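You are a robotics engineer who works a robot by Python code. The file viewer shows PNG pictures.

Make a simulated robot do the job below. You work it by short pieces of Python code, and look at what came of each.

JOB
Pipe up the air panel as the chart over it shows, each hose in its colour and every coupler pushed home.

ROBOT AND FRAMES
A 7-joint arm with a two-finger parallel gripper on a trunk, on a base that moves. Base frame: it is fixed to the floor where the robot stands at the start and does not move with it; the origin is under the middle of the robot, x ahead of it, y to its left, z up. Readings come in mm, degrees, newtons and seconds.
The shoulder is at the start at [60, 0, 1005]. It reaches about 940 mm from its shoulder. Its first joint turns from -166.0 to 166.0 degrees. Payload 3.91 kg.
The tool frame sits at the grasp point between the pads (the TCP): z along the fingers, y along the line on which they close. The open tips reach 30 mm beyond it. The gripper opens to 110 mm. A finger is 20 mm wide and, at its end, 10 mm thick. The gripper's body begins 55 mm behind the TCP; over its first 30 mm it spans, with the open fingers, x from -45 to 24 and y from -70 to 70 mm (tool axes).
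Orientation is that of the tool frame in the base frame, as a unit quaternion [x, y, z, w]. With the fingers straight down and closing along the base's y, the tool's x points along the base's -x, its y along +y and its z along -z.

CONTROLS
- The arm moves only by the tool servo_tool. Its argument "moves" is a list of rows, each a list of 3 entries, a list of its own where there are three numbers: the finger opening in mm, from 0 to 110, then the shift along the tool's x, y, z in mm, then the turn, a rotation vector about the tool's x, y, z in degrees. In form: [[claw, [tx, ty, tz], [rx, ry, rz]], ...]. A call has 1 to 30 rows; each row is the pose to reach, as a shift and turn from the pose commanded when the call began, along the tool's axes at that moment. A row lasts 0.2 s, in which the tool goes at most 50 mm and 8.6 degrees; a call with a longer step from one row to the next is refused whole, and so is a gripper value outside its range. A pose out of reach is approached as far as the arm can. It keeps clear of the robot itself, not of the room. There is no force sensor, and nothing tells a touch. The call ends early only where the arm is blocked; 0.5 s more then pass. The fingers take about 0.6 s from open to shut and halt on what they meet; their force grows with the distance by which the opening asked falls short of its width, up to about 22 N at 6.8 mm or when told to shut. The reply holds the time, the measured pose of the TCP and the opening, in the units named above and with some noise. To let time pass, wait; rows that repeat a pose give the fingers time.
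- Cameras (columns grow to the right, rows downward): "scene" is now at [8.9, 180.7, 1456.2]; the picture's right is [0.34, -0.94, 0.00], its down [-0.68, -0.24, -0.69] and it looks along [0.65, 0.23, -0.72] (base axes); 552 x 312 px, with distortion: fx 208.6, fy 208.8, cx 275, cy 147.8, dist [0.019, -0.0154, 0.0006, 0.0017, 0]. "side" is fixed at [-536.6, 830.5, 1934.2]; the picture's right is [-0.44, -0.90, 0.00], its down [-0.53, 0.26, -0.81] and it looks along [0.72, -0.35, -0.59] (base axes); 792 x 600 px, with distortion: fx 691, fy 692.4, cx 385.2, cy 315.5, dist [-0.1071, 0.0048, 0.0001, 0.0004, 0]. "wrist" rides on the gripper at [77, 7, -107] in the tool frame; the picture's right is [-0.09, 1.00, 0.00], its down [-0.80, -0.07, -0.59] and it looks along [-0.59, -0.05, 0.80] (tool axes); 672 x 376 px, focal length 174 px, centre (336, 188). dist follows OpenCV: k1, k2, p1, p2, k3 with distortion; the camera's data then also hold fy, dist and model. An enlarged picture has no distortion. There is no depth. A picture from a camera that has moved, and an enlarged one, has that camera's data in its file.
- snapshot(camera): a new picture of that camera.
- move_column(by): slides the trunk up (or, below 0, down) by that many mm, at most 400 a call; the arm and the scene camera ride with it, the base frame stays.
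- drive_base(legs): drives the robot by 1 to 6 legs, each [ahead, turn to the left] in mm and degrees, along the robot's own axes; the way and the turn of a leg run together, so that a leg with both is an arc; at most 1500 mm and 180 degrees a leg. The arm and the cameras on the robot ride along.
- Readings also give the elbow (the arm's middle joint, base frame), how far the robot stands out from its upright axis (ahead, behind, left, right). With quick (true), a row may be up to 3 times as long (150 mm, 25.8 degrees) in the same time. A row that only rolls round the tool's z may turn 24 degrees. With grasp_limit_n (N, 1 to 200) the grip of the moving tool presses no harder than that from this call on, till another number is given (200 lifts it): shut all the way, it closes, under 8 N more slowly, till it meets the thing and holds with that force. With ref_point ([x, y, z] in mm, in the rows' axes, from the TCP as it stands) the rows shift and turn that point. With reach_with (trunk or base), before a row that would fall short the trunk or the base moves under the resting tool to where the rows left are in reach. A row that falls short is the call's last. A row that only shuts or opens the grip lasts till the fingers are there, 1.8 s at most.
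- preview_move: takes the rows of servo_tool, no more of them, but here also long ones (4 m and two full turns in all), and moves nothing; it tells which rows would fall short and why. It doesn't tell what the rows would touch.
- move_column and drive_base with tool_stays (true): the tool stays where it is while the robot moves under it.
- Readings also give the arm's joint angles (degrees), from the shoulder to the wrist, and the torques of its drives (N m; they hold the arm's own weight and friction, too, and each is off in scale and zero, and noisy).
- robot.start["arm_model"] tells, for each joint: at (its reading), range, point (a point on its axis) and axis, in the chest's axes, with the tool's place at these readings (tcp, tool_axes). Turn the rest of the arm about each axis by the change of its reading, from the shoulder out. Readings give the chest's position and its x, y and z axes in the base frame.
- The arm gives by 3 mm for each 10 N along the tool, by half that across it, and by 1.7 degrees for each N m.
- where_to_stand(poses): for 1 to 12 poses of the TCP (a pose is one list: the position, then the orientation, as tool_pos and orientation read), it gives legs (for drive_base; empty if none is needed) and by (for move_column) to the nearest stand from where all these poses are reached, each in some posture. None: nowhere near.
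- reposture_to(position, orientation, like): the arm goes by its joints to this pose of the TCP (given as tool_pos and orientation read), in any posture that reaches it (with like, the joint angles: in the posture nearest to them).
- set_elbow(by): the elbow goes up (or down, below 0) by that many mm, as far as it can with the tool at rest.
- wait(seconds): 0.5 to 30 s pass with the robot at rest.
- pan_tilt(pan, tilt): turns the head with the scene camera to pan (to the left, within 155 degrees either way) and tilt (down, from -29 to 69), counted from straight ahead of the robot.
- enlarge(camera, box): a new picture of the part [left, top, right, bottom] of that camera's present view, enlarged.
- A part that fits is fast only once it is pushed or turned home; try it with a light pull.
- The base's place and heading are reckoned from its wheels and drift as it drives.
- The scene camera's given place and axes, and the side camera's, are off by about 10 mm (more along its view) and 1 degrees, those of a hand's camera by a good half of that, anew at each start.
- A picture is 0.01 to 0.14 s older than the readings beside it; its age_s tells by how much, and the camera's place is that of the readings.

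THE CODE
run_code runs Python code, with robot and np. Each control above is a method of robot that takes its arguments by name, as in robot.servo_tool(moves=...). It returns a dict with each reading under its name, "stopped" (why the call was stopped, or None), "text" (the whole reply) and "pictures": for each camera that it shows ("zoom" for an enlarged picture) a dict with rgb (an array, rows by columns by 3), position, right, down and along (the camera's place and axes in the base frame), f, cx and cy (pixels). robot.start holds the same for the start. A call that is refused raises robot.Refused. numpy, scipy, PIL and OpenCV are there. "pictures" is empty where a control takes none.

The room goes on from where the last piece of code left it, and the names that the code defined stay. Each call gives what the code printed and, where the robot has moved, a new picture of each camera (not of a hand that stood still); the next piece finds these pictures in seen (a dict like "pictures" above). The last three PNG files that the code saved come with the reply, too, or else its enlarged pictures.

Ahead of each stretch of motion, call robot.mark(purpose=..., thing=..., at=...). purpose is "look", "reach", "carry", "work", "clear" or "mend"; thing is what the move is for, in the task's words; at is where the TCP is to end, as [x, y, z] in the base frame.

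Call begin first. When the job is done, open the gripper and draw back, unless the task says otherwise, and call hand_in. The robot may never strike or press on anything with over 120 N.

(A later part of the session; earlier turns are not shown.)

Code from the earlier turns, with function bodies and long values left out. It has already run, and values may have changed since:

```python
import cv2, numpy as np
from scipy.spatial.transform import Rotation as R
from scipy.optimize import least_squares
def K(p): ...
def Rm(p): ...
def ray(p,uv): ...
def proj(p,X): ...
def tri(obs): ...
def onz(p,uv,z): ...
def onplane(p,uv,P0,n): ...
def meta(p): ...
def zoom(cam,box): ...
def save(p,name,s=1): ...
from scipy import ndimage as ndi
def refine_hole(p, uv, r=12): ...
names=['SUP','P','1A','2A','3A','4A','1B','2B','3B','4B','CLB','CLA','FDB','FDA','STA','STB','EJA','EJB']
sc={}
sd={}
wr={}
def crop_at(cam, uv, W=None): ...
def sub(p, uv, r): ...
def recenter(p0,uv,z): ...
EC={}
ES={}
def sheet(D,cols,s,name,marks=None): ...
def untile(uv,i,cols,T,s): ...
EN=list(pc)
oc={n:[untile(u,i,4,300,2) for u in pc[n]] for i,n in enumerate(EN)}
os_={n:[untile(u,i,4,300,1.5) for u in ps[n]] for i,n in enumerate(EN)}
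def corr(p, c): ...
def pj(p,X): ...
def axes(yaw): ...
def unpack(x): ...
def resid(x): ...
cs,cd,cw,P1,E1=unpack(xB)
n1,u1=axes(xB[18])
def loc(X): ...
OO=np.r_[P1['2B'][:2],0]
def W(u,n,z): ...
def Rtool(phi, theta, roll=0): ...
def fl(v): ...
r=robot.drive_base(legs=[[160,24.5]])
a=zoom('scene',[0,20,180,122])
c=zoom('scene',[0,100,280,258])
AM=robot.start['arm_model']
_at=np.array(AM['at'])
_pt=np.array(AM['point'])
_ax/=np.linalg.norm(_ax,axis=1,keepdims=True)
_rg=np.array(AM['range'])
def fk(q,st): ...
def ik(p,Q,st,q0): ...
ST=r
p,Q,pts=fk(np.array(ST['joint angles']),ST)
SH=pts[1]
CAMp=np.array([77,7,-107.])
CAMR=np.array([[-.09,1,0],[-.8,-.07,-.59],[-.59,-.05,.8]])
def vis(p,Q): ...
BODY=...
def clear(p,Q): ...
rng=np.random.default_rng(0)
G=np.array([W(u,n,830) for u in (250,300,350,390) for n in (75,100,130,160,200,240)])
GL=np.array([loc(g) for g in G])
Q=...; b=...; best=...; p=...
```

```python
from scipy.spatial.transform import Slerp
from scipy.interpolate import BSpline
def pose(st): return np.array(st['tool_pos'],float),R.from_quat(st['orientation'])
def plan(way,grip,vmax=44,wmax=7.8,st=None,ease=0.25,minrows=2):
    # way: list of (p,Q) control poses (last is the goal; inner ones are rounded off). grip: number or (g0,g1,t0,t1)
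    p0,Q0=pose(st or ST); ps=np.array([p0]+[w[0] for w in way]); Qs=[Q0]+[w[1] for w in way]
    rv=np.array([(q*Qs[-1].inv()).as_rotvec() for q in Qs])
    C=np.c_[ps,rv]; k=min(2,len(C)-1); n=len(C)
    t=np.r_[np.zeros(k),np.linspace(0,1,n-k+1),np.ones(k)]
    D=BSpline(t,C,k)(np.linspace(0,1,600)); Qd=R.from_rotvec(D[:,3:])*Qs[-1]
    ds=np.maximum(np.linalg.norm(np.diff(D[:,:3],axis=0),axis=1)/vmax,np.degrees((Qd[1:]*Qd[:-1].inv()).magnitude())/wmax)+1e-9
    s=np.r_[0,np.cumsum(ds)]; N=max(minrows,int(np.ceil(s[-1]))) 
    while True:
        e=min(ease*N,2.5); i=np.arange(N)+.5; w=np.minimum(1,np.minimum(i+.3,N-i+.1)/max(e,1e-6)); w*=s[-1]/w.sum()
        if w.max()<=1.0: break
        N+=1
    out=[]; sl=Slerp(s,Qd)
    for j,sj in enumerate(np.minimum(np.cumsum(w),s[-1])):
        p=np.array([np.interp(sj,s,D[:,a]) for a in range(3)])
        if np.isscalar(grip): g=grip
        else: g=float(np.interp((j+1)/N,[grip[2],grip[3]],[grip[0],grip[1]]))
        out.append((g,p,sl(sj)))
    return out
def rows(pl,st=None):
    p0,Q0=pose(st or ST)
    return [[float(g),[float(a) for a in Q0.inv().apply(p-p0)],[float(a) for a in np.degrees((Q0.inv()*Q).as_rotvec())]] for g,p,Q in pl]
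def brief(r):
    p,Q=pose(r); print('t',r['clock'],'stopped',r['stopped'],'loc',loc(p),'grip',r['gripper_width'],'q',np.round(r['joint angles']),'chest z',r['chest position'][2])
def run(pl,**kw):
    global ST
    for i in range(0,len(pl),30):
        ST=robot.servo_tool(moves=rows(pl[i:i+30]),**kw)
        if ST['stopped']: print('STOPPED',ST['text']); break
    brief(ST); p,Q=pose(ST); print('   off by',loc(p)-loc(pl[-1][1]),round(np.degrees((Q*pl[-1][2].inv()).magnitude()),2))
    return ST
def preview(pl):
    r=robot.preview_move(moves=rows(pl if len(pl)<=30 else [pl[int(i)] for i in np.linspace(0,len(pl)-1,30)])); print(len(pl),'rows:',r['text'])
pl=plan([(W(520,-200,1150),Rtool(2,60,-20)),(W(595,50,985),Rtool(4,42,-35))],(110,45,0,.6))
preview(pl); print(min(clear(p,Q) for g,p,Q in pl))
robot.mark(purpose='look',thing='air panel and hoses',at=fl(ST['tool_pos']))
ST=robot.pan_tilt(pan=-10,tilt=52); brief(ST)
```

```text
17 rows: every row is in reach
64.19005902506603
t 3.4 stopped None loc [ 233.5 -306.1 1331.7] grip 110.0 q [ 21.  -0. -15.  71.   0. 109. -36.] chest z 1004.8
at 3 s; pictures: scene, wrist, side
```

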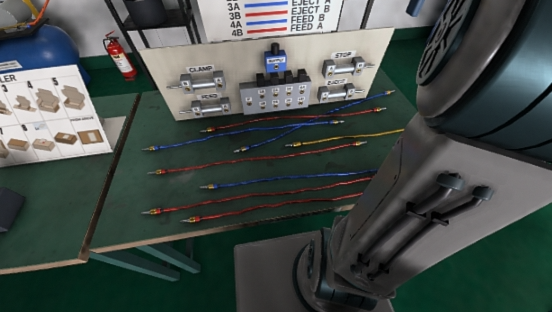

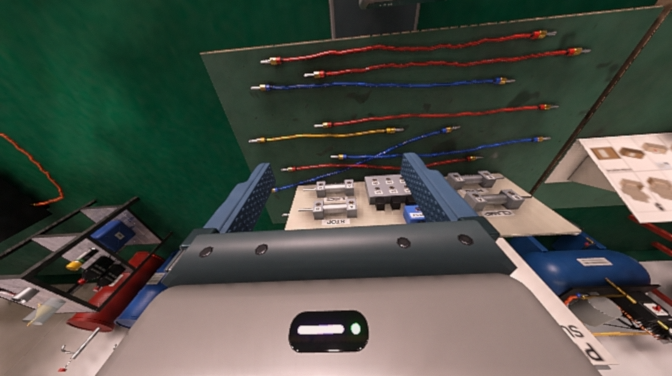

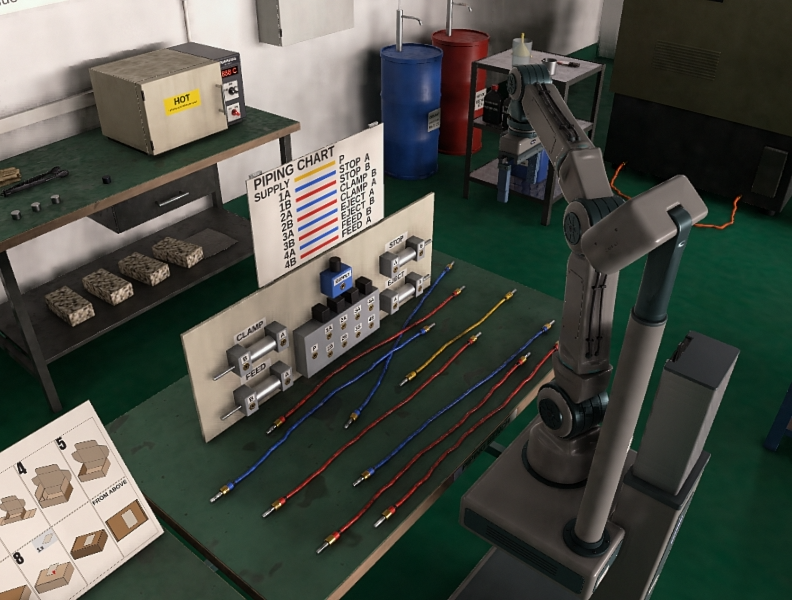

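```python
SIZE={'scene':(552,312),'side':(792,600),'wrist':(672,376)}
def warp(p,O,ex,ey,hx,hy,s=4):
    xs=np.arange(-hx*s,hx*s+1)/s; ys=np.arange(-hy*s,hy*s+1)/s
    X=O+xs[None,:,None]*ex+ys[:,None,None]*ey
    uv=pj(p,X).astype(np.float32)
    return cv2.remap(p['rgb'],uv[...,0],uv[...,1],cv2.INTER_CUBIC,borderValue=(0,0,0))
ZU=np.array([0,0,1.])
def feat(im):
    im=im.astype(np.float32); L=im.mean(2); Y=(im[...,0]+im[...,1])/2-im[...,2]
    return np.dstack([L,1.5*Y])
def port_template(s=4):
    k=4; g=(np.arange(-11*s*k-k//2,11*s*k+k//2)+.5)/(s*k); X,Y=np.meshgrid(g,g); rr=np.hypot(X,Y)
    hexd=np.max([abs(X*np.cos(a)+Y*np.sin(a)) for a in np.radians([30,90,150])],axis=0)
    im=np.zeros(X.shape+(3,),np.float32)+[150,150,155]; im[hexd<8.8]=[125,98,45]; im[rr<5]=[150,150,150]; im[rr<3.9]=[15,15,18]
    im=cv2.resize(im,None,fx=1/k,fy=1/k,interpolation=cv2.INTER_AREA)
    return feat(cv2.GaussianBlur(im,(0,0),1.5))
TP=port_template()
def find_port(p,X,sr=12):
    im=warp(p,X,u1,-ZU,11+sr,11+sr); c=cv2.matchTemplate(feat(im),TP,cv2.TM_CCOEFF_NORMED)
    iy,ix=np.unravel_index(c.argmax(),c.shape); sc_=c.max()
    if not(0<iy<c.shape[0]-1 and 0<ix<c.shape[1]-1): return None,0,im
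    dx=.5*(c[iy,ix-1]-c[iy,ix+1])/(c[iy,ix-1]-2*sc_+c[iy,ix+1]); dy=.5*(c[iy-1,ix]-c[iy+1,ix])/(c[iy-1,ix]-2*sc_+c[iy+1,ix])
    d=np.array([ix+dx,iy+dy])/4-sr
    return d,sc_,im
CORR={'scene':cs.copy(),'side':cd.copy(),'wrist':cw.copy()}
PORT={k:v.copy() for k,v in P1.items()}
OBS=[]   # (cam, view id, port, picture meta, uv)
VID=[0]
def see_ports(cam,which=None,sr=12,thr=0.72,keep=True,show=None):
    full=robot.snapshot(camera=cam)['pictures'][cam]; pc_=corr(full,CORR[cam]); w,h=SIZE[cam]; out={}; tiles={}; VID[0]+=1
    for k in (which or names):
        if np.dot(PORT[k]-pc_['position'],pc_['along'])<40: continue
        uv=proj(pc_,PORT[k])
        if not(8<uv[0]<w-8 and 8<uv[1]<h-8): continue
        z=crop_at(cam,uv); zc=corr(z,CORR[cam]); d,s_,im=find_port(zc,PORT[k],sr)
        tiles[k+' %.2f'%s_]={'rgb':im}
        if s_>thr:
            out[k]=d; uvz=pj(zc,PORT[k]+u1*d[0]-ZU*d[1])
            if keep: OBS.append((cam,VID[0],k,meta(z),uvz))
    if show and tiles: sheet(tiles,6,1,show)
    print(cam,'view',VID[0],{k:(round(float(d[0]),1),round(float(-d[1]),1)) for k,d in out.items()})
    return out
o=see_ports('wrist',sr=18,show='a.png'); o=see_ports('scene',sr=18,show='b.png'); o=see_ports('side',show='c.png')
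```

```text
wrist view 1 {'3A': (8.2, -2.6), '4A': (8.2, -3.6), '3B': (8.1, -3.2), '4B': (8.2, -4.3), 'CLB': (13.6, 3.8), 'CLA': (10.9, 2.0), 'FDA': (10.6, 2.2), 'STA': (8.8, -4.6), 'STB': (10.2, -6.5), 'EJA': (8.8, -6.4), 'EJB': (10.4, -8.6)}
scene view 2 {'SUP': (9.9, -0.5), 'P': (9.7, 0.9), '1A': (9.8, 0.1), '2A': (9.8, -0.3), '3A': (10.1, -1.0), '4A': (10.6, -1.6), '1B': (9.8, 0.2), '2B': (9.7, -0.2), '3B': (10.0, -1.2), '4B': (10.5, -1.5), 'CLB': (10.9, 2.5), 'CLA': (10.0, 1.4), 'FDB': (11.1, 3.2), 'FDA': (10.0, 2.0), 'STA': (11.4, -2.2), 'STB': (13.0, -3.2), 'EJA': (11.2, -2.7), 'EJB': (12.9, -4.0)}
side view 3 {'SUP': (-0.1, -0.0), 'P': (0.1, -0.3), '1A': (0.0, 0.0), '2A': (0.2, -0.3), '3A': (-0.1, 0.0), '4A': (-0.1, 0.0), '1B': (0.1, -0.1), '2B': (-0.1, -0.1), '3B': (0.1, -0.3), '4B': (-0.0, -0.0), 'CLB': (-0.1, 0.1), 'CLA': (-0.1, -0.0), 'FDB': (0.0, -0.1), 'FDA': (0.0, -0.0), 'STA': (0.1, -0.1), 'STB': (-0.1, 0.0), 'EJA': (0.0, -0.1), 'EJB': (0.1, -0.1)}
at 3 s; pictures: a.png, b.png, c.png
```

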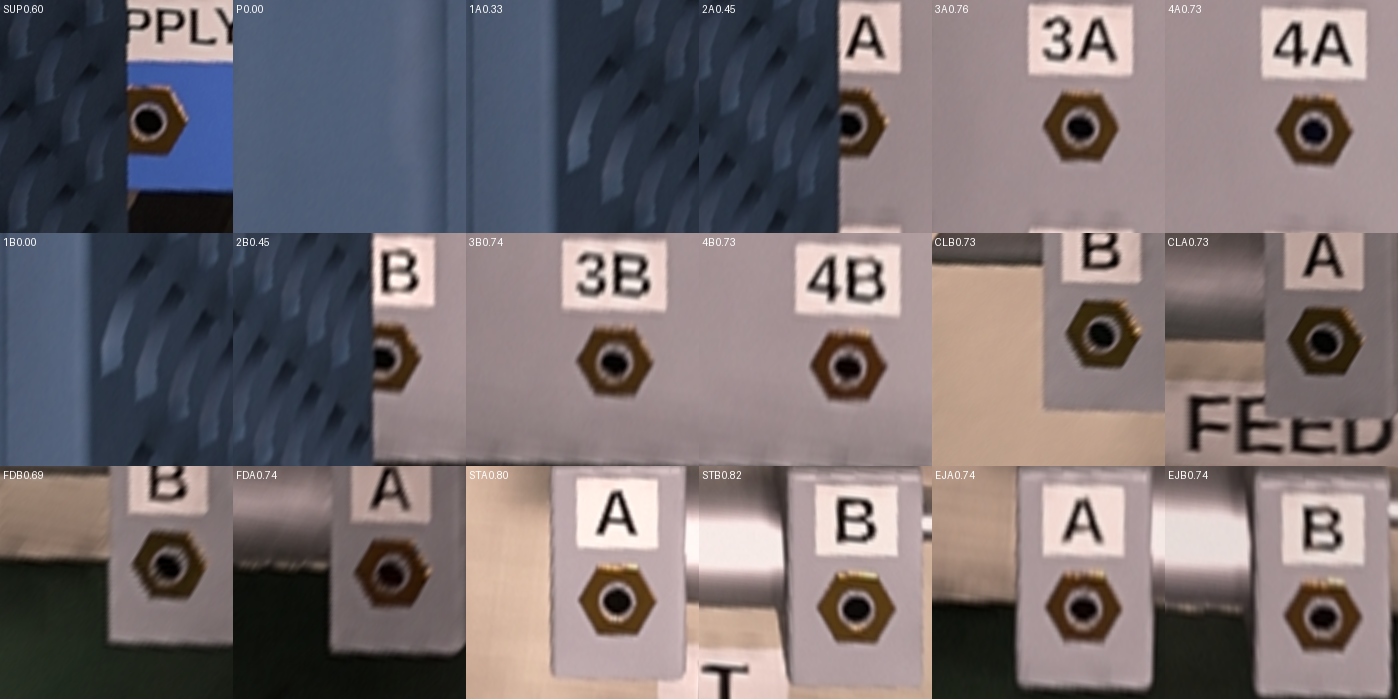

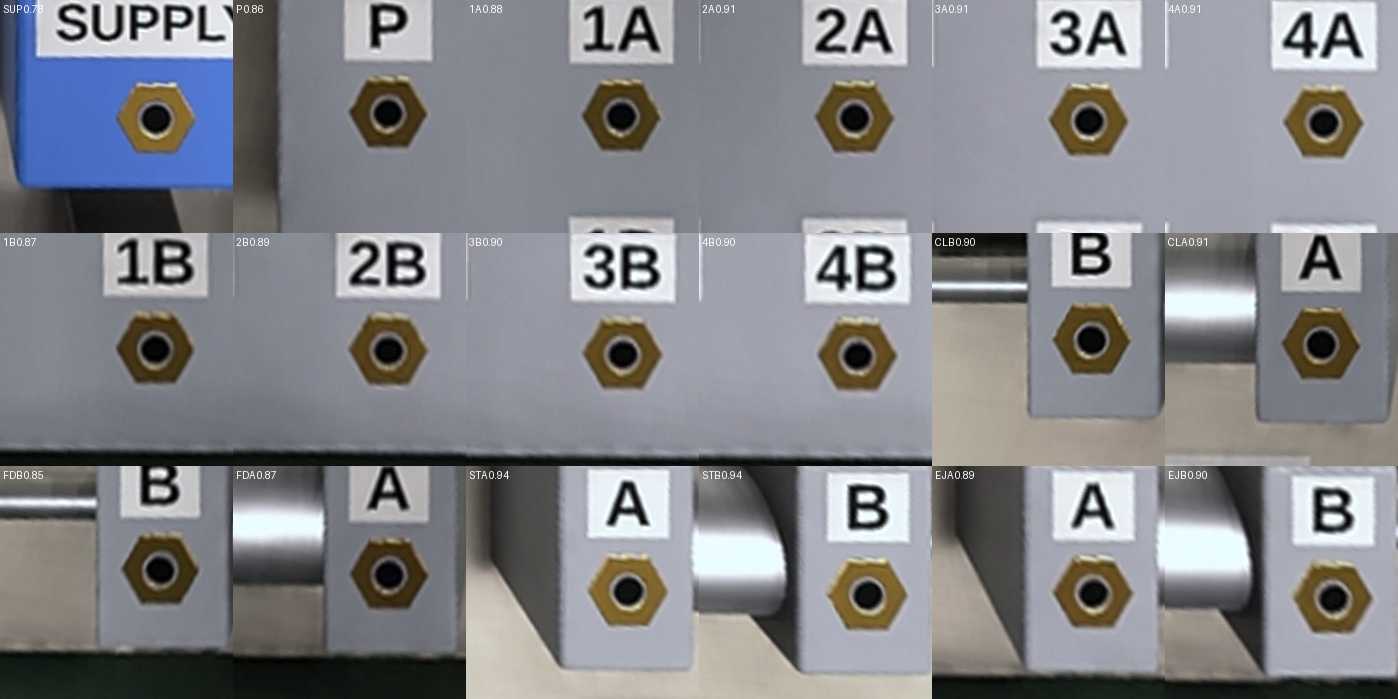

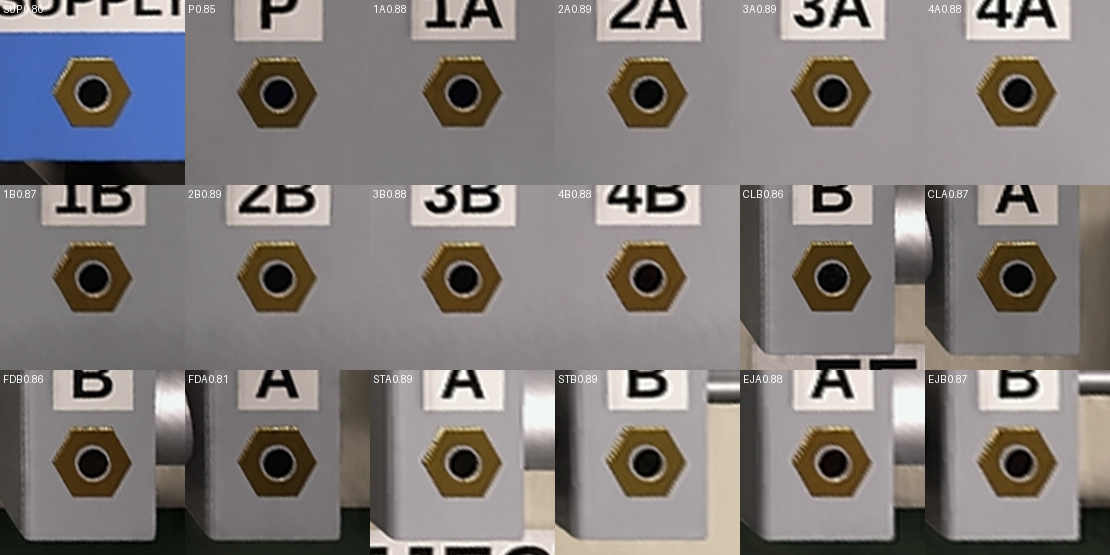

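```python
pl=plan([(W(520,-200,1150),Rtool(2,60,-20)),(W(595,50,985),Rtool(4,42,-35))],(110,45,0,.6))
robot.mark(purpose='look',thing='missing blue hose, behind the air panel',at=fl(pl[-1][1]))
run(pl)
a=zoom('wrist',[336,0,672,376]); save(a,'a.png',2)
```

```text
t 7.2 stopped None loc [592.8  48.7 985.9] grip 45.0 q [ 47.  61.   3.  45.  42.  26. -96.] chest z 1004.8
   off by [-2.2 -1.3  0.9] 0.29
at 7 s; pictures: scene, wrist, side, a.png
```

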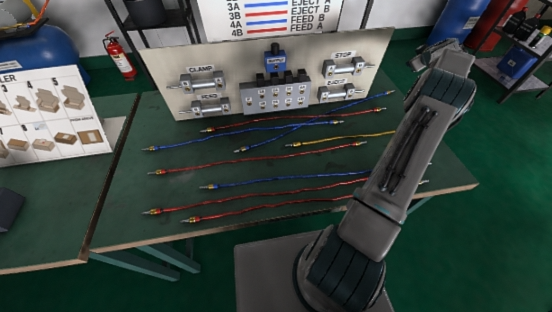

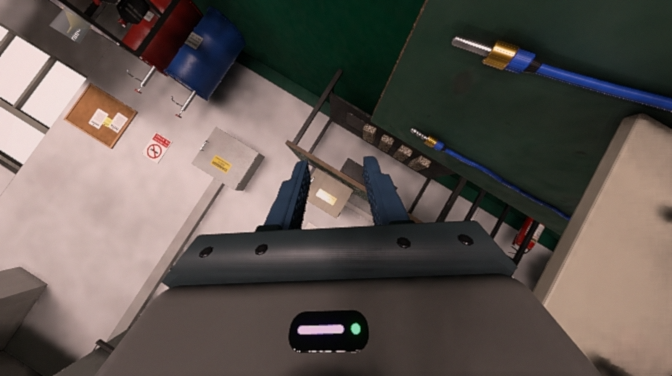

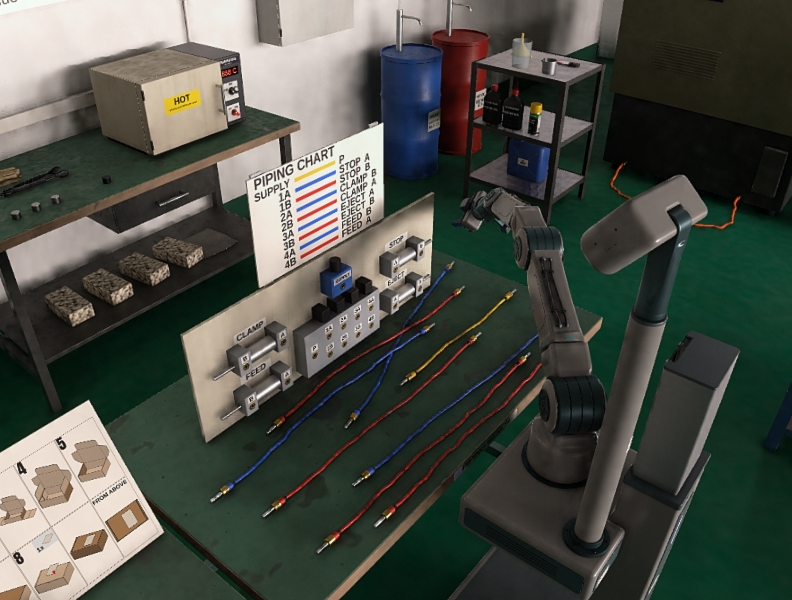

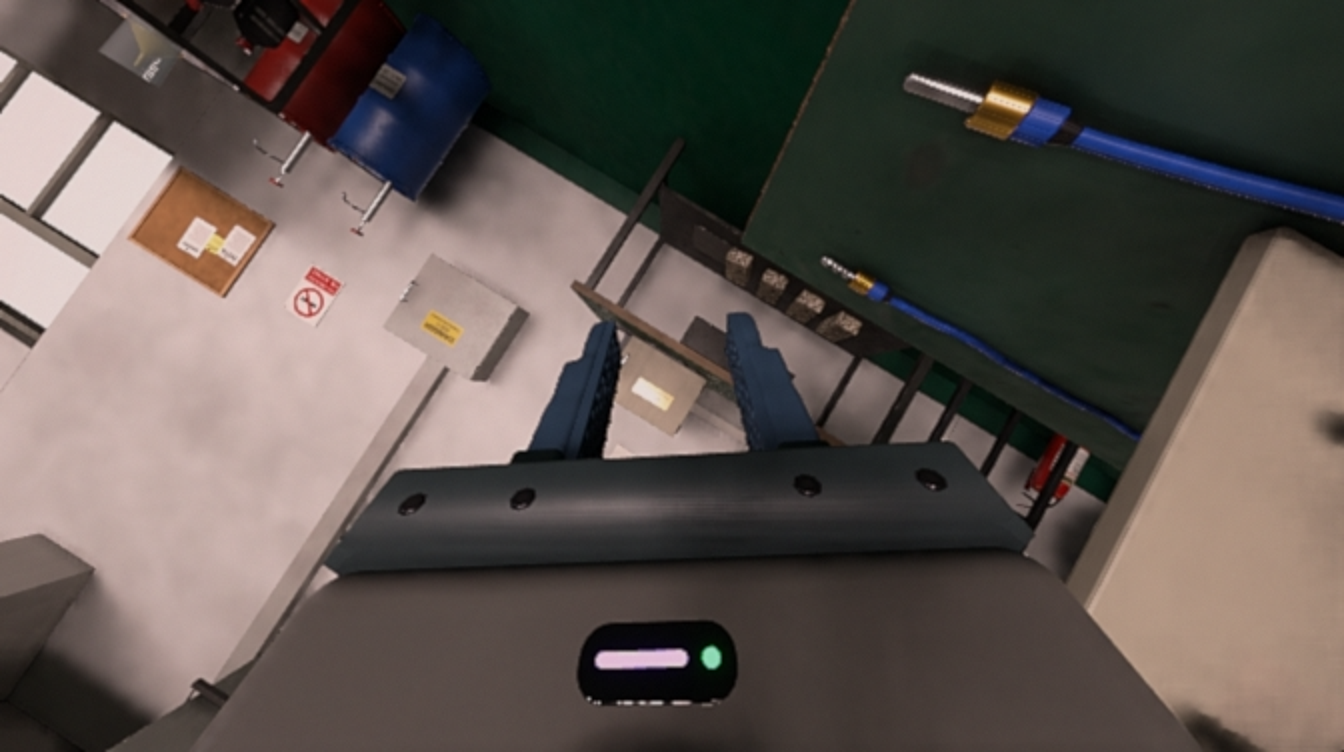

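```python
wA=zoom('wrist',[440,20,552,83]); wB=zoom('wrist',[365,105,477,168]); wC=zoom('wrist',[460,140,600,230])
save(wA,'a.png',1.5);save(wB,'b.png',1.5);save(wC,'c.png',1.5)
WL=seen['wrist']
p=corr(WL,cw)
for uv in [(411,130),(445,149),(490,176),(567,218)]: print(loc(onz(p,uv,833)))
for uv in [(452,41),(540,69)]: print('b1R',loc(onz(p,uv,835)))
print('corner',loc(onz(p,(371,120),826)))
```

```text
[544.4 191.3 833. ]
[483.1 189.  833. ]
[400.2 190.6 833. ]
[274.6 183.2 833. ]
b1R [576.7  47.7 835. ]
b1R [513.6  35.6 835. ]
corner [611.3 243.7 826. ]
at 7 s; pictures: a.png, b.png, c.png
```

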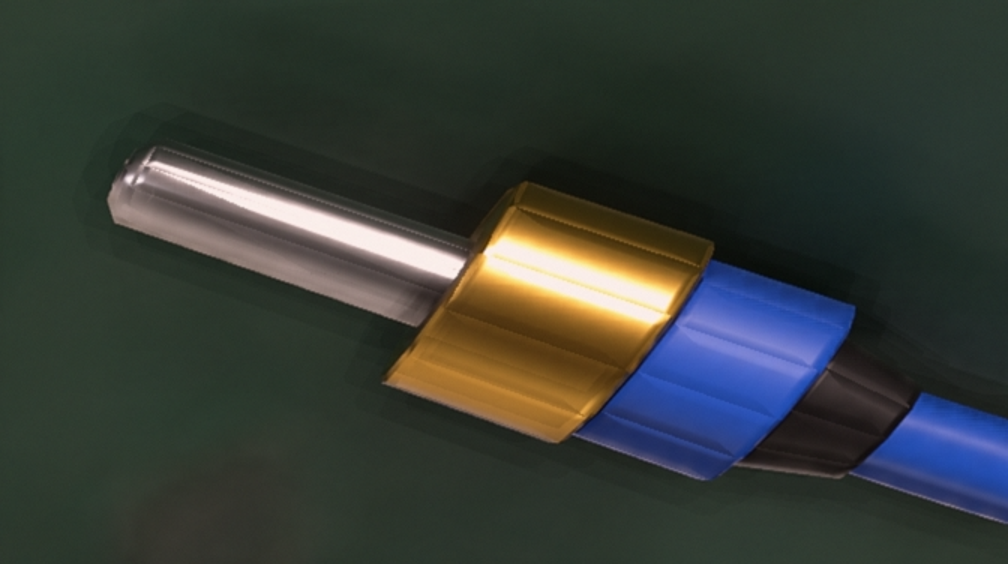

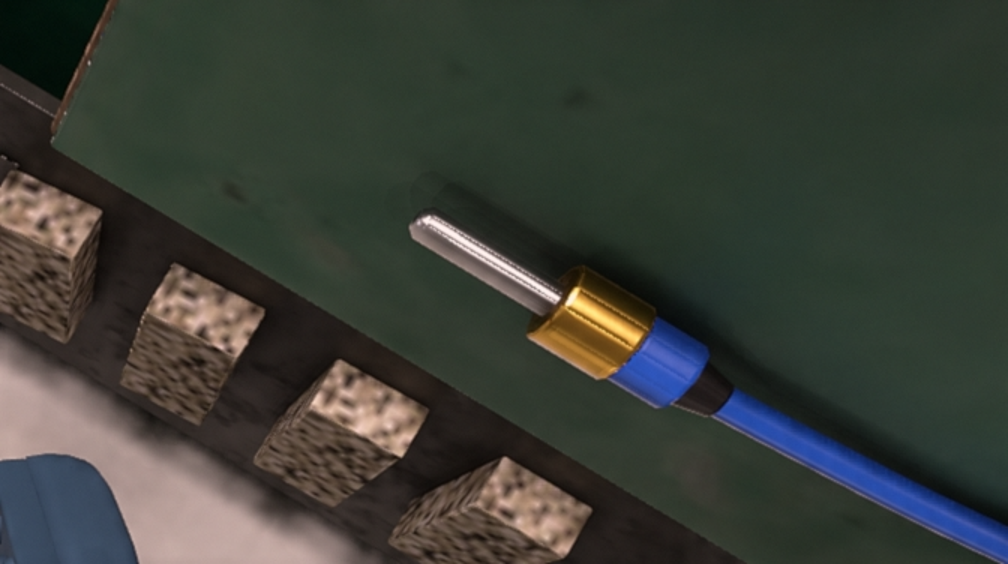

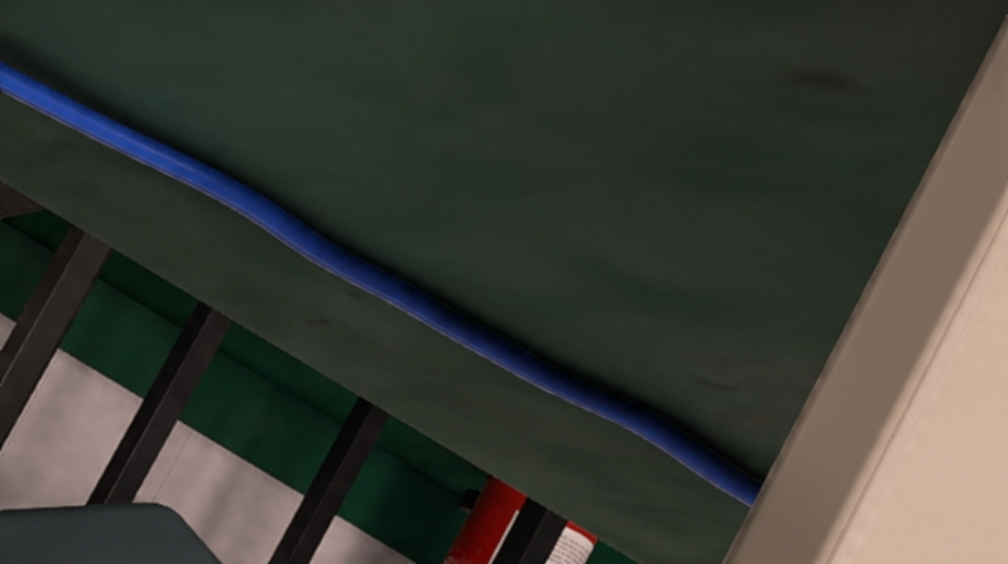

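```python
# coupler point observations after the drive: (cam, view, end name, 0 tip/1 tail, meta, uv)
VID[0]+=1
EOBS=[('wrist',VID[0],'b1R',0,meta(wA),(np.array([121,177])+.5)/1.5-.5),('wrist',VID[0],'b1R',1,meta(wA),(np.array([884,435])+.5)/1.5-.5)]
OLD=[('scene',0,k,meta(sc[k][0]),sc[k][1]) for k in names]+[('side',0,k,meta(sd[k][0]),sd[k][1]) for k in names]+[('wrist',0,k,meta(wr[k][0]),wr[k][1]) for k in wr]
EOLD=[('scene',0,k,j,meta(EC[k]),oc[k][j]) for k in EN for j in (0,1)]+[('side',0,k,j,meta(ES[k]),os_[k][j]) for k in EN for j in (0,1)]
DC=np.array([148.,32,0])
def drift(p,d):
    Rz=R.from_rotvec([0,0,np.radians(d[2])]).as_matrix(); q=dict(p)
    q['position']=Rz@(np.array(p['position'])-DC)+DC+[d[0],d[1],0]
    for a in('right','down','along'): q[a]=Rz@np.array(p[a])
    return q
def pack(items,idx):
    M=[]
    for it in items:
        m=Rm(it[-2]); U,_,Vt=np.linalg.svd(m); M.append(U@Vt)
    return dict(cam=np.array([['scene','side','wrist'].index(it[0]) for it in items]),view=np.array([it[1] for it in items]),idx=np.array(idx),M=np.array(M),pos=np.array([it[-2]['position'] for it in items],float),f=np.array([it[-2]['f'] for it in items]),c=np.array([[it[-2]['cx'],it[-2]['cy']] for it in items]),uv=np.array([it[-1] for it in items]))
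def bundle(verbose=True):
    global PORT,END,n1,u1,OO,ZT,DRIFT,LAY
    items=OLD+OBS+EOLD+EOBS
    idx=[names.index(it[2]) for it in OLD+OBS]+[18+2*EN.index(it[2])+it[3] for it in EOLD+EOBS]
    D=pack(items,idx); old=(D['view']==0)|(D['cam']==1)
    views=sorted(set(D['view'][(D['cam']!=1)&(D['view']>0)])); vi=np.array([views.index(v)+1 if (v in views) else 0 for v in D['view']])
    sig=np.r_[np.full(len(OLD),.7),np.full(len(OBS),.5),np.full(len(EOLD),1.4),np.full(len(EOBS),2.)]
    for i,it in enumerate(items):
        if it[0]=='wrist' and it[1]>0:
            X=PORT[it[2]] if it[2] in PORT else E1[EN.index(it[2]),it[3]]
            sig[i]=max(sig[i],0.25*it[-2]['f']/np.dot(X-it[-2]['position'],it[-2]['along']))
    L0=np.array([[np.dot(PORT[k]-OO,u1),PORT[k][2]] for k in names]); O_,n_,u_=OO.copy(),n1.copy(),u1.copy(); y_=np.arctan2(n1[1],n1[0])
    x0=np.r_[CORR['scene'],CORR['side'],CORR['wrist'],DRIFT,0,0,ZT+9,L0.ravel(),END[:,:,:2].ravel(),np.zeros(6*len(views))]
    def un(x):
        n,u=axes(y_+np.radians(x[21])); L=x[24:60].reshape(18,2)
        P=O_+n*x[22]+L[:,:1]*u+L[:,1:]*ZU; E=np.c_[x[60:124].reshape(-1,2),np.full(32,x[23])]
        return n,u,P,E
    def f(x):
        n,u,P,E=un(x); X=np.r_[P,E][D['idx']]
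        Rz=R.from_rotvec([0,0,np.radians(x[20])]).as_matrix()
        X=np.where(old[:,None],(X-DC-[x[18],x[19],0])@Rz+DC,X)
        V=np.r_[np.zeros((1,6)),x[124:].reshape(-1,6)]; C=x[:18].reshape(3,6)[D['cam']]+V[vi]
        c=np.einsum('nij,nj->ni',D['M'],X-D['pos'])-C[:,:3]; c=R.from_rotvec(np.radians(C[:,3:])).inv().apply(c)
        e=(D['f'][:,None]*c[:,:2]/c[:,2:]+D['c']-D['uv'])/sig[:,None]
        return np.r_[e.ravel(),x[:6]/[7,7,12,.7,.7,.7],x[6:12]/[7,7,12,.7,.7,.7],x[12:18]/[4,4,6,.4,.4,.4],x[18:21]/[8,8,1],(V[1:]/[.5,.5,.5,.1,.1,.1]).ravel()]
    s=least_squares(f,x0,loss='soft_l1'); x=s.x
    n1,u1,P,E=un(x); PORT=dict(zip(names,P)); END=E.reshape(16,2,3); ZT=x[23]-9; DRIFT=x[18:21]; OO=np.r_[PORT['2B'][:2],0]
    for i,c in enumerate(['scene','side','wrist']): CORR[c]=x[6*i:6*i+6]
    sd_=np.sqrt(np.diag(np.linalg.inv(s.jac.T@s.jac)))
    if verbose:
        with np.printoptions(precision=2):
            print('rms',np.sqrt(np.mean(f(x)**2)).round(2),CORR,'drift',DRIFT,'yaw',np.degrees(np.arctan2(n1[1],n1[0])).round(2),'table',ZT.round(1),'sd yaw,n,zt',sd_[21:24],'sd cw',sd_[12:18]); print('2B',PORT['2B'],{k:loc(PORT[k])[[0,2]] for k in('SUP','P','4A','CLB','EJB')})
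            print('view res',np.abs(x[124:].reshape(-1,6)).max(0))
def loc(X): X=np.asarray(X); return np.stack([(X-OO)@u1,(X-OO)@n1,X[...,2]],-1)
def cam(p,name):
    q=corr(p,CORR[name]); return drift(q,DRIFT) if name=='side' else q
DRIFT=np.zeros(3); ZT=826.; END=E1.copy()
bundle()
for i,k in enumerate(EN): print(k,loc(END[i,0]),loc(END[i,1]))
```

```text
rms 0.25 {'scene': array([ 4.63,  0.51,  9.53, -0.2 , -0.33,  0.21]), 'side': array([-2.71, -2.4 , -7.6 ,  0.74,  0.13,  0.06]), 'wrist': array([-1.45, -3.7 ,  1.08, -0.02,  0.12, -0.28])} drift [-1.11 -0.59 -0.81] yaw 23.39 table 822.4 sd yaw,n,zt [0.22 2.89 3.39] sd cw [2.72 2.33 2.93 0.12 0.15 0.18]
2B [738.05 312.12 875.81] {'SUP': array([   2.97, 1047.34]), 'P': array([-103.68,  903.52]), '4A': array([103.85, 931.79]), 'CLB': array([-306.36,  998.  ]), 'EJB': array([312.32, 884.27])}
view res [0.04 0.02 0.04 0.02 0.01 0.01]
b1R [567.6  59.2 831.4] [504.6  47.1 831.4]
b1L [-184.3 -168.2  831.4] [-119.1 -154.   831.4]
r2R [472.  -45.6 831.4] [406.1 -47.4 831.4]
r2L [-311.4  -45.4  831.4] [-246.4  -37.2  831.4]
b3R [265.6 -87.9 831.4] [202.7 -82.8 831.4]
b3L [-517.7 -101.2  831.4] [-452.7  -99.7  831.4]
y4R [ 553.8 -172.5  831.4] [ 489.1 -173.2  831.4]
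y4L [   6.5 -172.7  831.4] [  72.5 -172.8  831.4]
r5R [ 311.  -207.4  831.4] [ 246.1 -208.2  831.4]
r5L [-474.9 -210.   831.4] [-409.7 -210.8  831.4]
b6R [ 486.3 -335.   831.4] [ 421.4 -331.8  831.4]
b6L [-299.4 -294.3  831.4] [-234.1 -297.8  831.4]
r7R [ 319.8 -353.5  831.4] [ 254.9 -353.8  831.4]
r7L [-466.1 -350.7  831.4] [-401.6 -351.4  831.4]
r8R [ 436.6 -394.4  831.4] [ 372.4 -395.   831.4]
r8L [-350.2 -395.4  831.4] [-284.9 -395.6  831.4]
at 7 s; pictures: none, as the robot has not moved
```

```python
p=cam(wA,'wrist'); pts=[onz(p,(np.array(uv)+.5)/1.5-.5,ZT+9) for uv in [(121,177),(453,282),(636,342),(781,393),(884,434)]]
print('along',[round(np.linalg.norm(a-pts[0]),1) for a in pts])
ax=(pts[-1]-pts[0]); ax/=np.linalg.norm(ax)
for nm,a,b in [('stem',(300,192),(300,283)),('brass',(524,182),(383,382)),('collar',(855,307),(708,480)),('hose',(990,410),(990,517))]:
    d=[]
    for uv in (a,b):
        v=ray(p,(np.array(uv)+.5)/1.5-.5); nn=np.cross(v,ax); nn/=np.linalg.norm(nn); d.append(abs(np.dot(pts[1]-p['position'],nn)))
    print(nm,np.round(d,2),round(sum(d),1))
TH=60.; HG=23.5; DG=27.; STEM=28.
def heading(a): return np.degrees(np.arctan2(-np.dot(a,u1),np.dot(a,n1)))
def adir(phi): return np.cos(np.radians(phi))*n1-np.sin(np.radians(phi))*u1
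def grasp_pose(tip,tail,dphi=0,side=0,back=0):
    # side: shift of the fingers' middle to the left of the tool's heading
    a=tip-tail; a[2]=0; a/=np.linalg.norm(a); phi=heading(a)+dphi; b=adir(phi)
    c=(tip+tail)/2+a*(32.5-STEM-16)     # middle of the gripped stretch, 16 behind the sleeve's front
    p=c-b*(DG-16+back)+np.cross(ZU,b)*side; p[2]=ZT+9+HG
    return p,Rtool(phi,TH),phi
i=EN.index('r2R'); gp,gQ,gphi=grasp_pose(END[i,0].copy(),END[i,1].copy(),dphi=18,side=-6)
print(loc(gp),gphi)
hp=gp+ZU*45-adir(gphi)*5-n1*15
pl=plan([(W(560,-90,990),Rtool(-35,52,-15)),(hp,gQ)],48); preview(pl)
for g,p,Q in pl: print(loc(p),loc(p+Q.apply([0,62,-85])),loc(p+Q.apply([0,0,-205])))
```

```text
along [np.float64(0.0), np.float64(29.1), np.float64(44.1), np.float64(55.8), np.float64(64.1)]
stem [2.2 3.1] 5.3
brass [6.8 7.3] 14.2
collar [5.8 6.4] 12.2
hose [2.8 3. ] 5.7
[419.2 -56.1 854.9] -70.42949622941923
14 rows: every row is in reach
[580.9  49.7 986. ] [500.7 -17.1 998.8] [ 511.6 -106.  1100. ]
[577.8  34.4 986. ] [ 492.9  -25.5 1002.6] [ 500.8 -114.6 1103.8]
[572.1  14.6 984.9] [ 482.   -35.1 1007. ] [ 485.7 -124.3 1108.4]
[564.7  -3.5 982.6] [ 471.1  -42.6 1010.4] [ 470.5 -131.5 1112. ]
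[555.7 -19.8 979. ] [ 460.   -47.9 1012.5] [ 455.2 -136.4 1114.4]
[544.8 -34.2 974.2] [ 448.7  -51.3 1013.3] [ 439.8 -139.1 1115.6]
[532.1 -46.6 968. ] [ 437.1  -52.8 1012.7] [ 424.2 -139.7 1115.4]
[517.5 -56.9 960.3] [ 425.1  -52.6 1010.5] [ 408.2 -138.3 1113.5]
[500.7 -65.  951.2] [ 412.5  -50.7 1006.7] [ 391.7 -135.1 1110. ]
[481.8 -70.7 940.4] [ 399.1  -47.1 1001. ] [ 374.4 -130.3 1104.6]
[460.7 -73.9 928. ] [384.6 -42.1 993.4] [ 356.1 -123.7 1097.2]
[437.2 -74.5 913.9] [368.8 -35.6 983.8] [ 336.5 -115.6 1087.7]
[420.9 -73.5 903.9] [357.9 -30.6 976.5] [ 323.1 -109.6 1080.4]
[414.5 -72.8 899.9] [353.7 -28.6 973.6] [ 317.9 -107.1 1077.5]
at 7 s; pictures: scene, wrist, side
```

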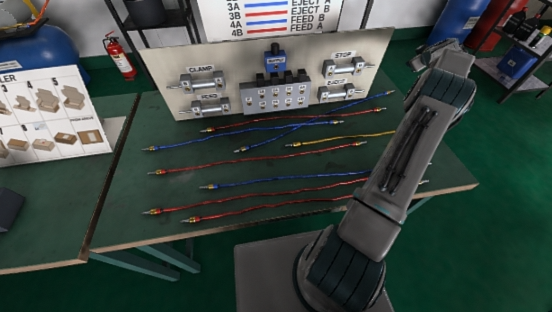

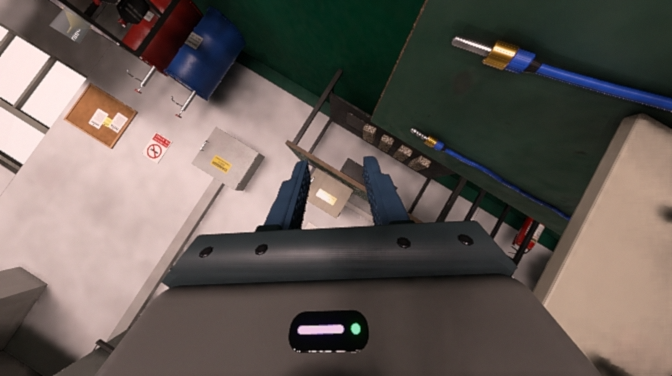

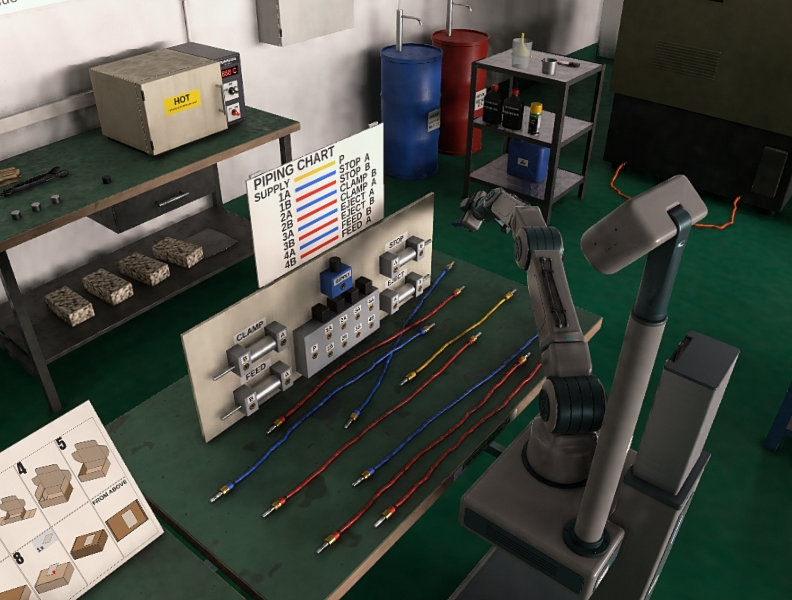

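```python
STEM=29.5
robot.mark(purpose='reach',thing='red hose, right coupler (for 4B)',at=fl(gp))
run(pl)
o=see_ports('wrist',sr=12,show='a.png')
```

```text
t 11.1 stopped None loc [420.3 -70.2 899.2] grip 47.7 q [ -3.  55. -57.  89.  45.  34.   8.] chest z 1004.6
   off by [ 5.8  2.6 -0.7] 0.45
wrist view 5 {}
at 11 s; pictures: scene, wrist, side, a.png
```

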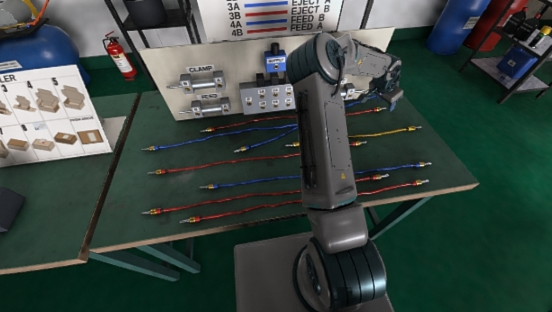

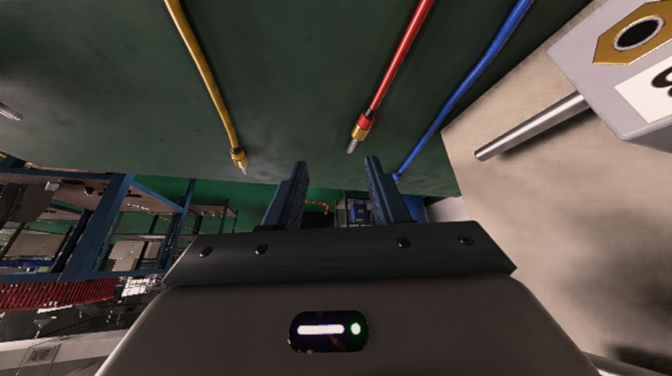

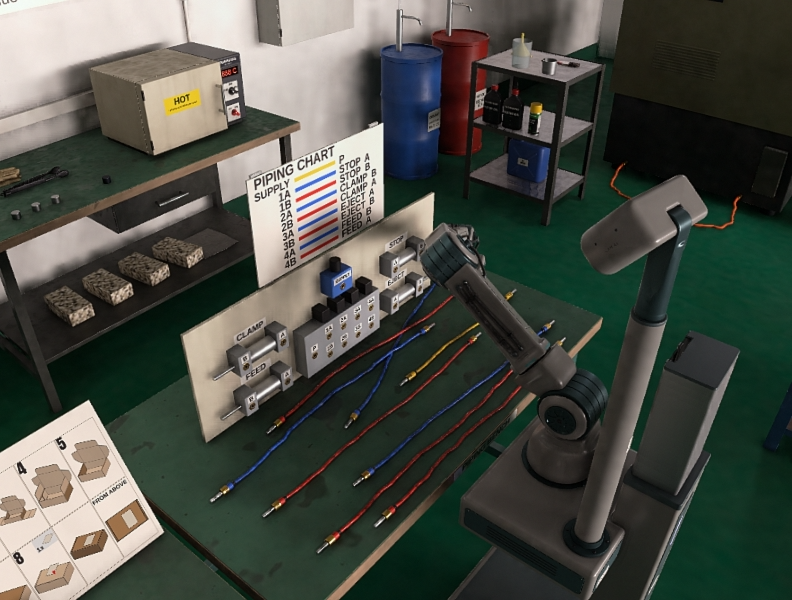

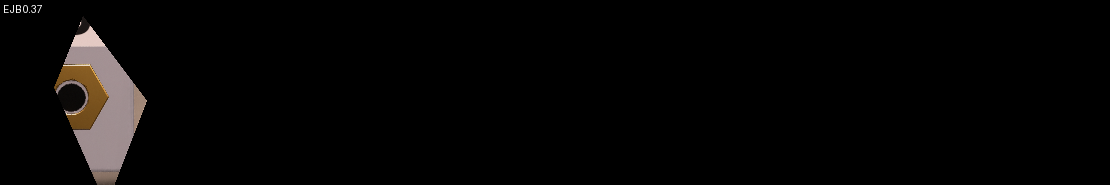

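```python
def zoom_on(name,pts,pad=6,full=None):
    # enlargement that holds all 3D points pts
    full=full or robot.snapshot(camera=name)['pictures'][name]; w,h=SIZE[name]
    uv=np.atleast_2d(proj(cam(full,name),pts)); lo=uv.min(0)-pad; hi=uv.max(0)+pad; c=(lo+hi)/2
    k=min(1,max(1/6,(hi[0]-lo[0])/w,(hi[1]-lo[1])/h)); bw,bh=w*k,h*k
    l=min(max(c[0]-bw/2,0),w-bw); t=min(max(c[1]-bh/2,0),h-bh)
    return zoom(name,[l,t,l+bw,t+bh])
def see_ports(name,which=None,sr=8,thr=0.72,keep=True,show=None,quiet=False):
    full=robot.snapshot(camera=name)['pictures'][name]; pc_=cam(full,name); w,h=SIZE[name]; out={}; tiles={}; VID[0]+=1; obs=[]
    for k in (which or names):
        if np.dot(PORT[k]-pc_['position'],pc_['along'])<25: continue
        uv=proj(pc_,PORT[k])
        if not(8<uv[0]<w-8 and 8<uv[1]<h-8): continue
        z=zoom_on(name,[PORT[k]+a*u1*(11+sr)+b*ZU*(11+sr) for a in(-1,1) for b in(-1,1)],2,full); zc=cam(z,name); d,s_,im=find_port(zc,PORT[k],sr)
        tiles[k+' %.2f'%s_]={'rgb':im}
        if s_>thr:
            out[k]=d; obs.append((name,VID[0],k,meta(z),pj(zc,PORT[k]+u1*d[0]-ZU*d[1])))
    if keep: OBS.extend(obs)
    if show and tiles: sheet(tiles,6,1,show)
    if not quiet: print(name,'view',VID[0],{k:(round(float(d[0]),1),round(float(-d[1]),1)) for k,d in out.items()})
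    return obs
print('elbow',loc(np.array(ST['elbow'])))
o=see_ports('wrist',show='a.png',thr=.6)
wA=zoom_on('wrist',END[EN.index('r2R')],12); wB=zoom_on('wrist',END[EN.index('y4R')],12)
sheet({'r2R':wA},1,1.5,'b.png',{'r2R':pj(cam(wA,'wrist'),END[EN.index('r2R')])})
sheet({'y4R':wB},1,1.5,'c.png',{'y4R':pj(cam(wB,'wrist'),END[EN.index('y4R')])})
```

```text
elbow [  32.9 -266.  1206.8]
wrist view 6 {}
at 11 s; pictures: a.png, b.png, c.png
```

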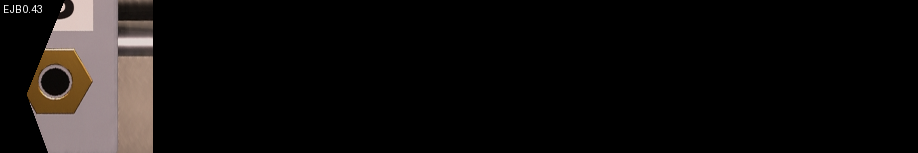

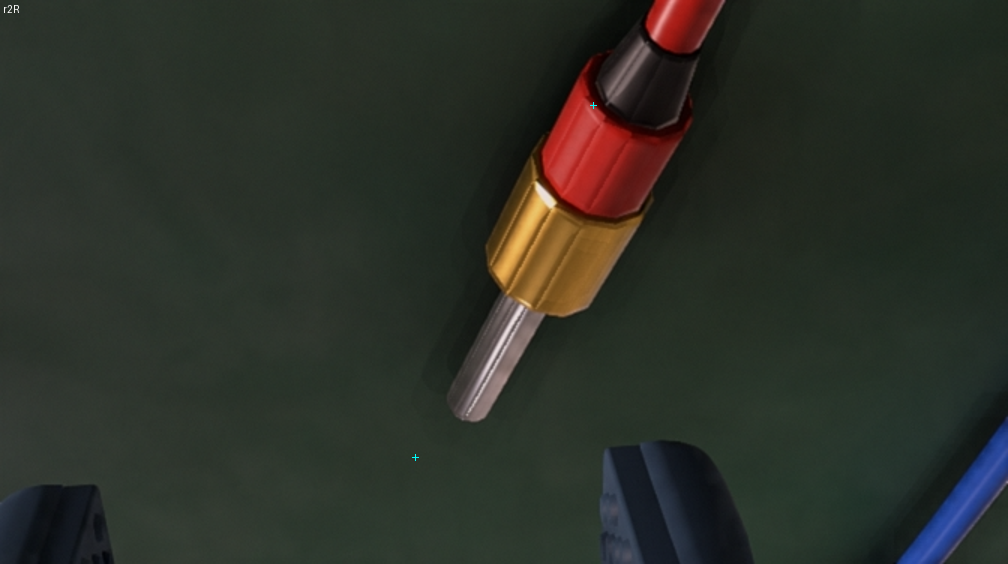

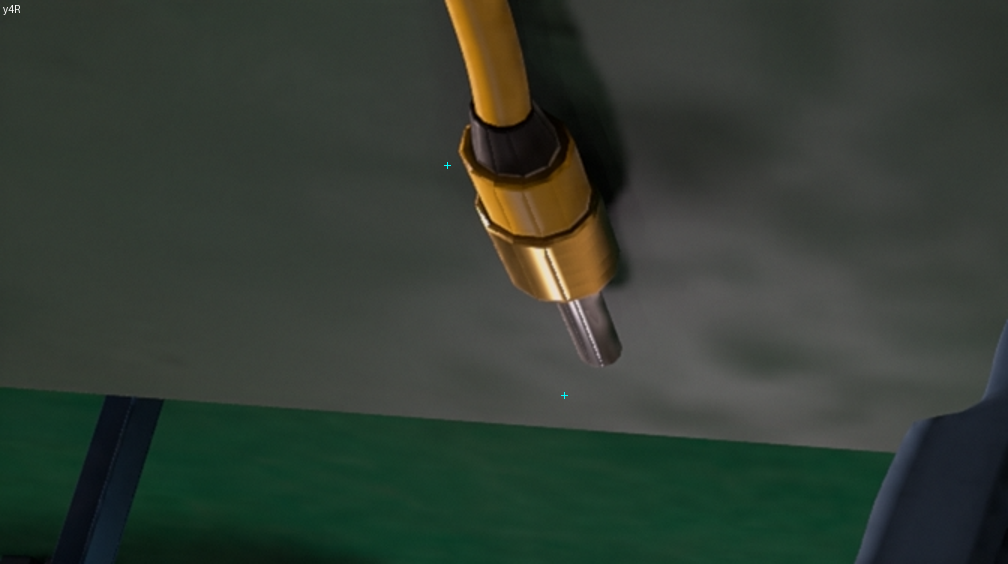

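```python
def U(uv,s=1.5): return (np.array(uv,float)+.5)/s-.5
v=VID[0]
EOBS+=[('wrist',v,'r2R',0,meta(wA),U((468,404))),('wrist',v,'r2R',1,meta(wA),U((673,29))),('wrist',v,'y4R',0,meta(wB),U((603,349))),('wrist',v,'y4R',1,meta(wB),U((501,105)))]
z=zoom('wrist',[560,0,672,63]); 
im=z['rgb'].astype(int); lab,nn=ndi.label(im.max(2)<55); sz=ndi.sum(lab>0,lab,range(1,nn+1)); m=lab==lab[204,470]; ys,xs=np.nonzero(m); print(m.sum(),xs.mean(),ys.mean())
# centroid of the dark disc, weighted back onto the panel plane
zc=cam(z,'wrist'); d=ray(zc,np.c_[xs,ys]); t=((PORT['EJB']-zc['position'])@n1)/(d@n1); Xs=zc['position']+d*t[:,None]; wgt=((Xs-zc['position'])@zc['along'])**3; Xc=(Xs*wgt[:,None]).sum(0)/wgt.sum()
OBS.append(('wrist',v,'EJB',meta(z),pj(zc,Xc))); print(loc(Xc))
rr=robot.snapshot(camera='wrist'); print(rr.keys())
fz=zoom('wrist',[280,140,392,203]); p,Q=pose(ST); w=ST['gripper_width']
FC=[np.array([x,s*w/2,30.]) for s in(-1,1) for x in(10,-10)]
sheet({'f':fz},1,2,'a.png',{'f':pj(cam(fz,'wrist'),p+Q.apply(FC))}); print((pj(cam(fz,'wrist'),p+Q.apply(FC))+.5)*2-.5)
print(Q.inv().apply(fz['position']-p),Q.inv().apply(Rm(fz))*100)
bundle()
```

```text
23229 466.94868483361313 199.51229067114383
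[307.  -0. 883.]
dict_keys(['stopped', 'text', 'taken', 'pictures'])
[[ 353.5  288.9]
 [ 397.6  513.3]
 [1010.5  240.6]
 [1007.   471.8]]
[  79.     6.8 -107.5] [[ -8.8  99.6  -0.1]
 [-80.1  -7.1 -59.4]
 [-59.2  -5.2  80.4]]
rms 0.29 {'scene': array([ 4.7 ,  0.99, 10.52, -0.18, -0.63,  0.01]), 'side': array([ -0.48,  -1.81, -15.37,   0.67,  -0.17,  -0.12]), 'wrist': array([-2.37, -1.29,  4.49, -0.04,  0.38, -0.53])} drift [-1.67 -1.08 -0.81] yaw 23.76 table 817.7 sd yaw,n,zt [0.11 1.3  2.12] sd cw [1.02 1.8  0.98 0.09 0.08 0.1 ]
2B [741.87 317.83 870.88] {'SUP': array([   3.18, 1043.64]), 'P': array([-104.4 ,  898.96]), '4A': array([104.69, 927.08]), 'CLB': array([-308.43,  994.44]), 'EJB': array([314.69, 878.88])}
view res [0.07 0.13 0.1  0.03 0.02 0.02]
at 11 s; pictures: a.png
```

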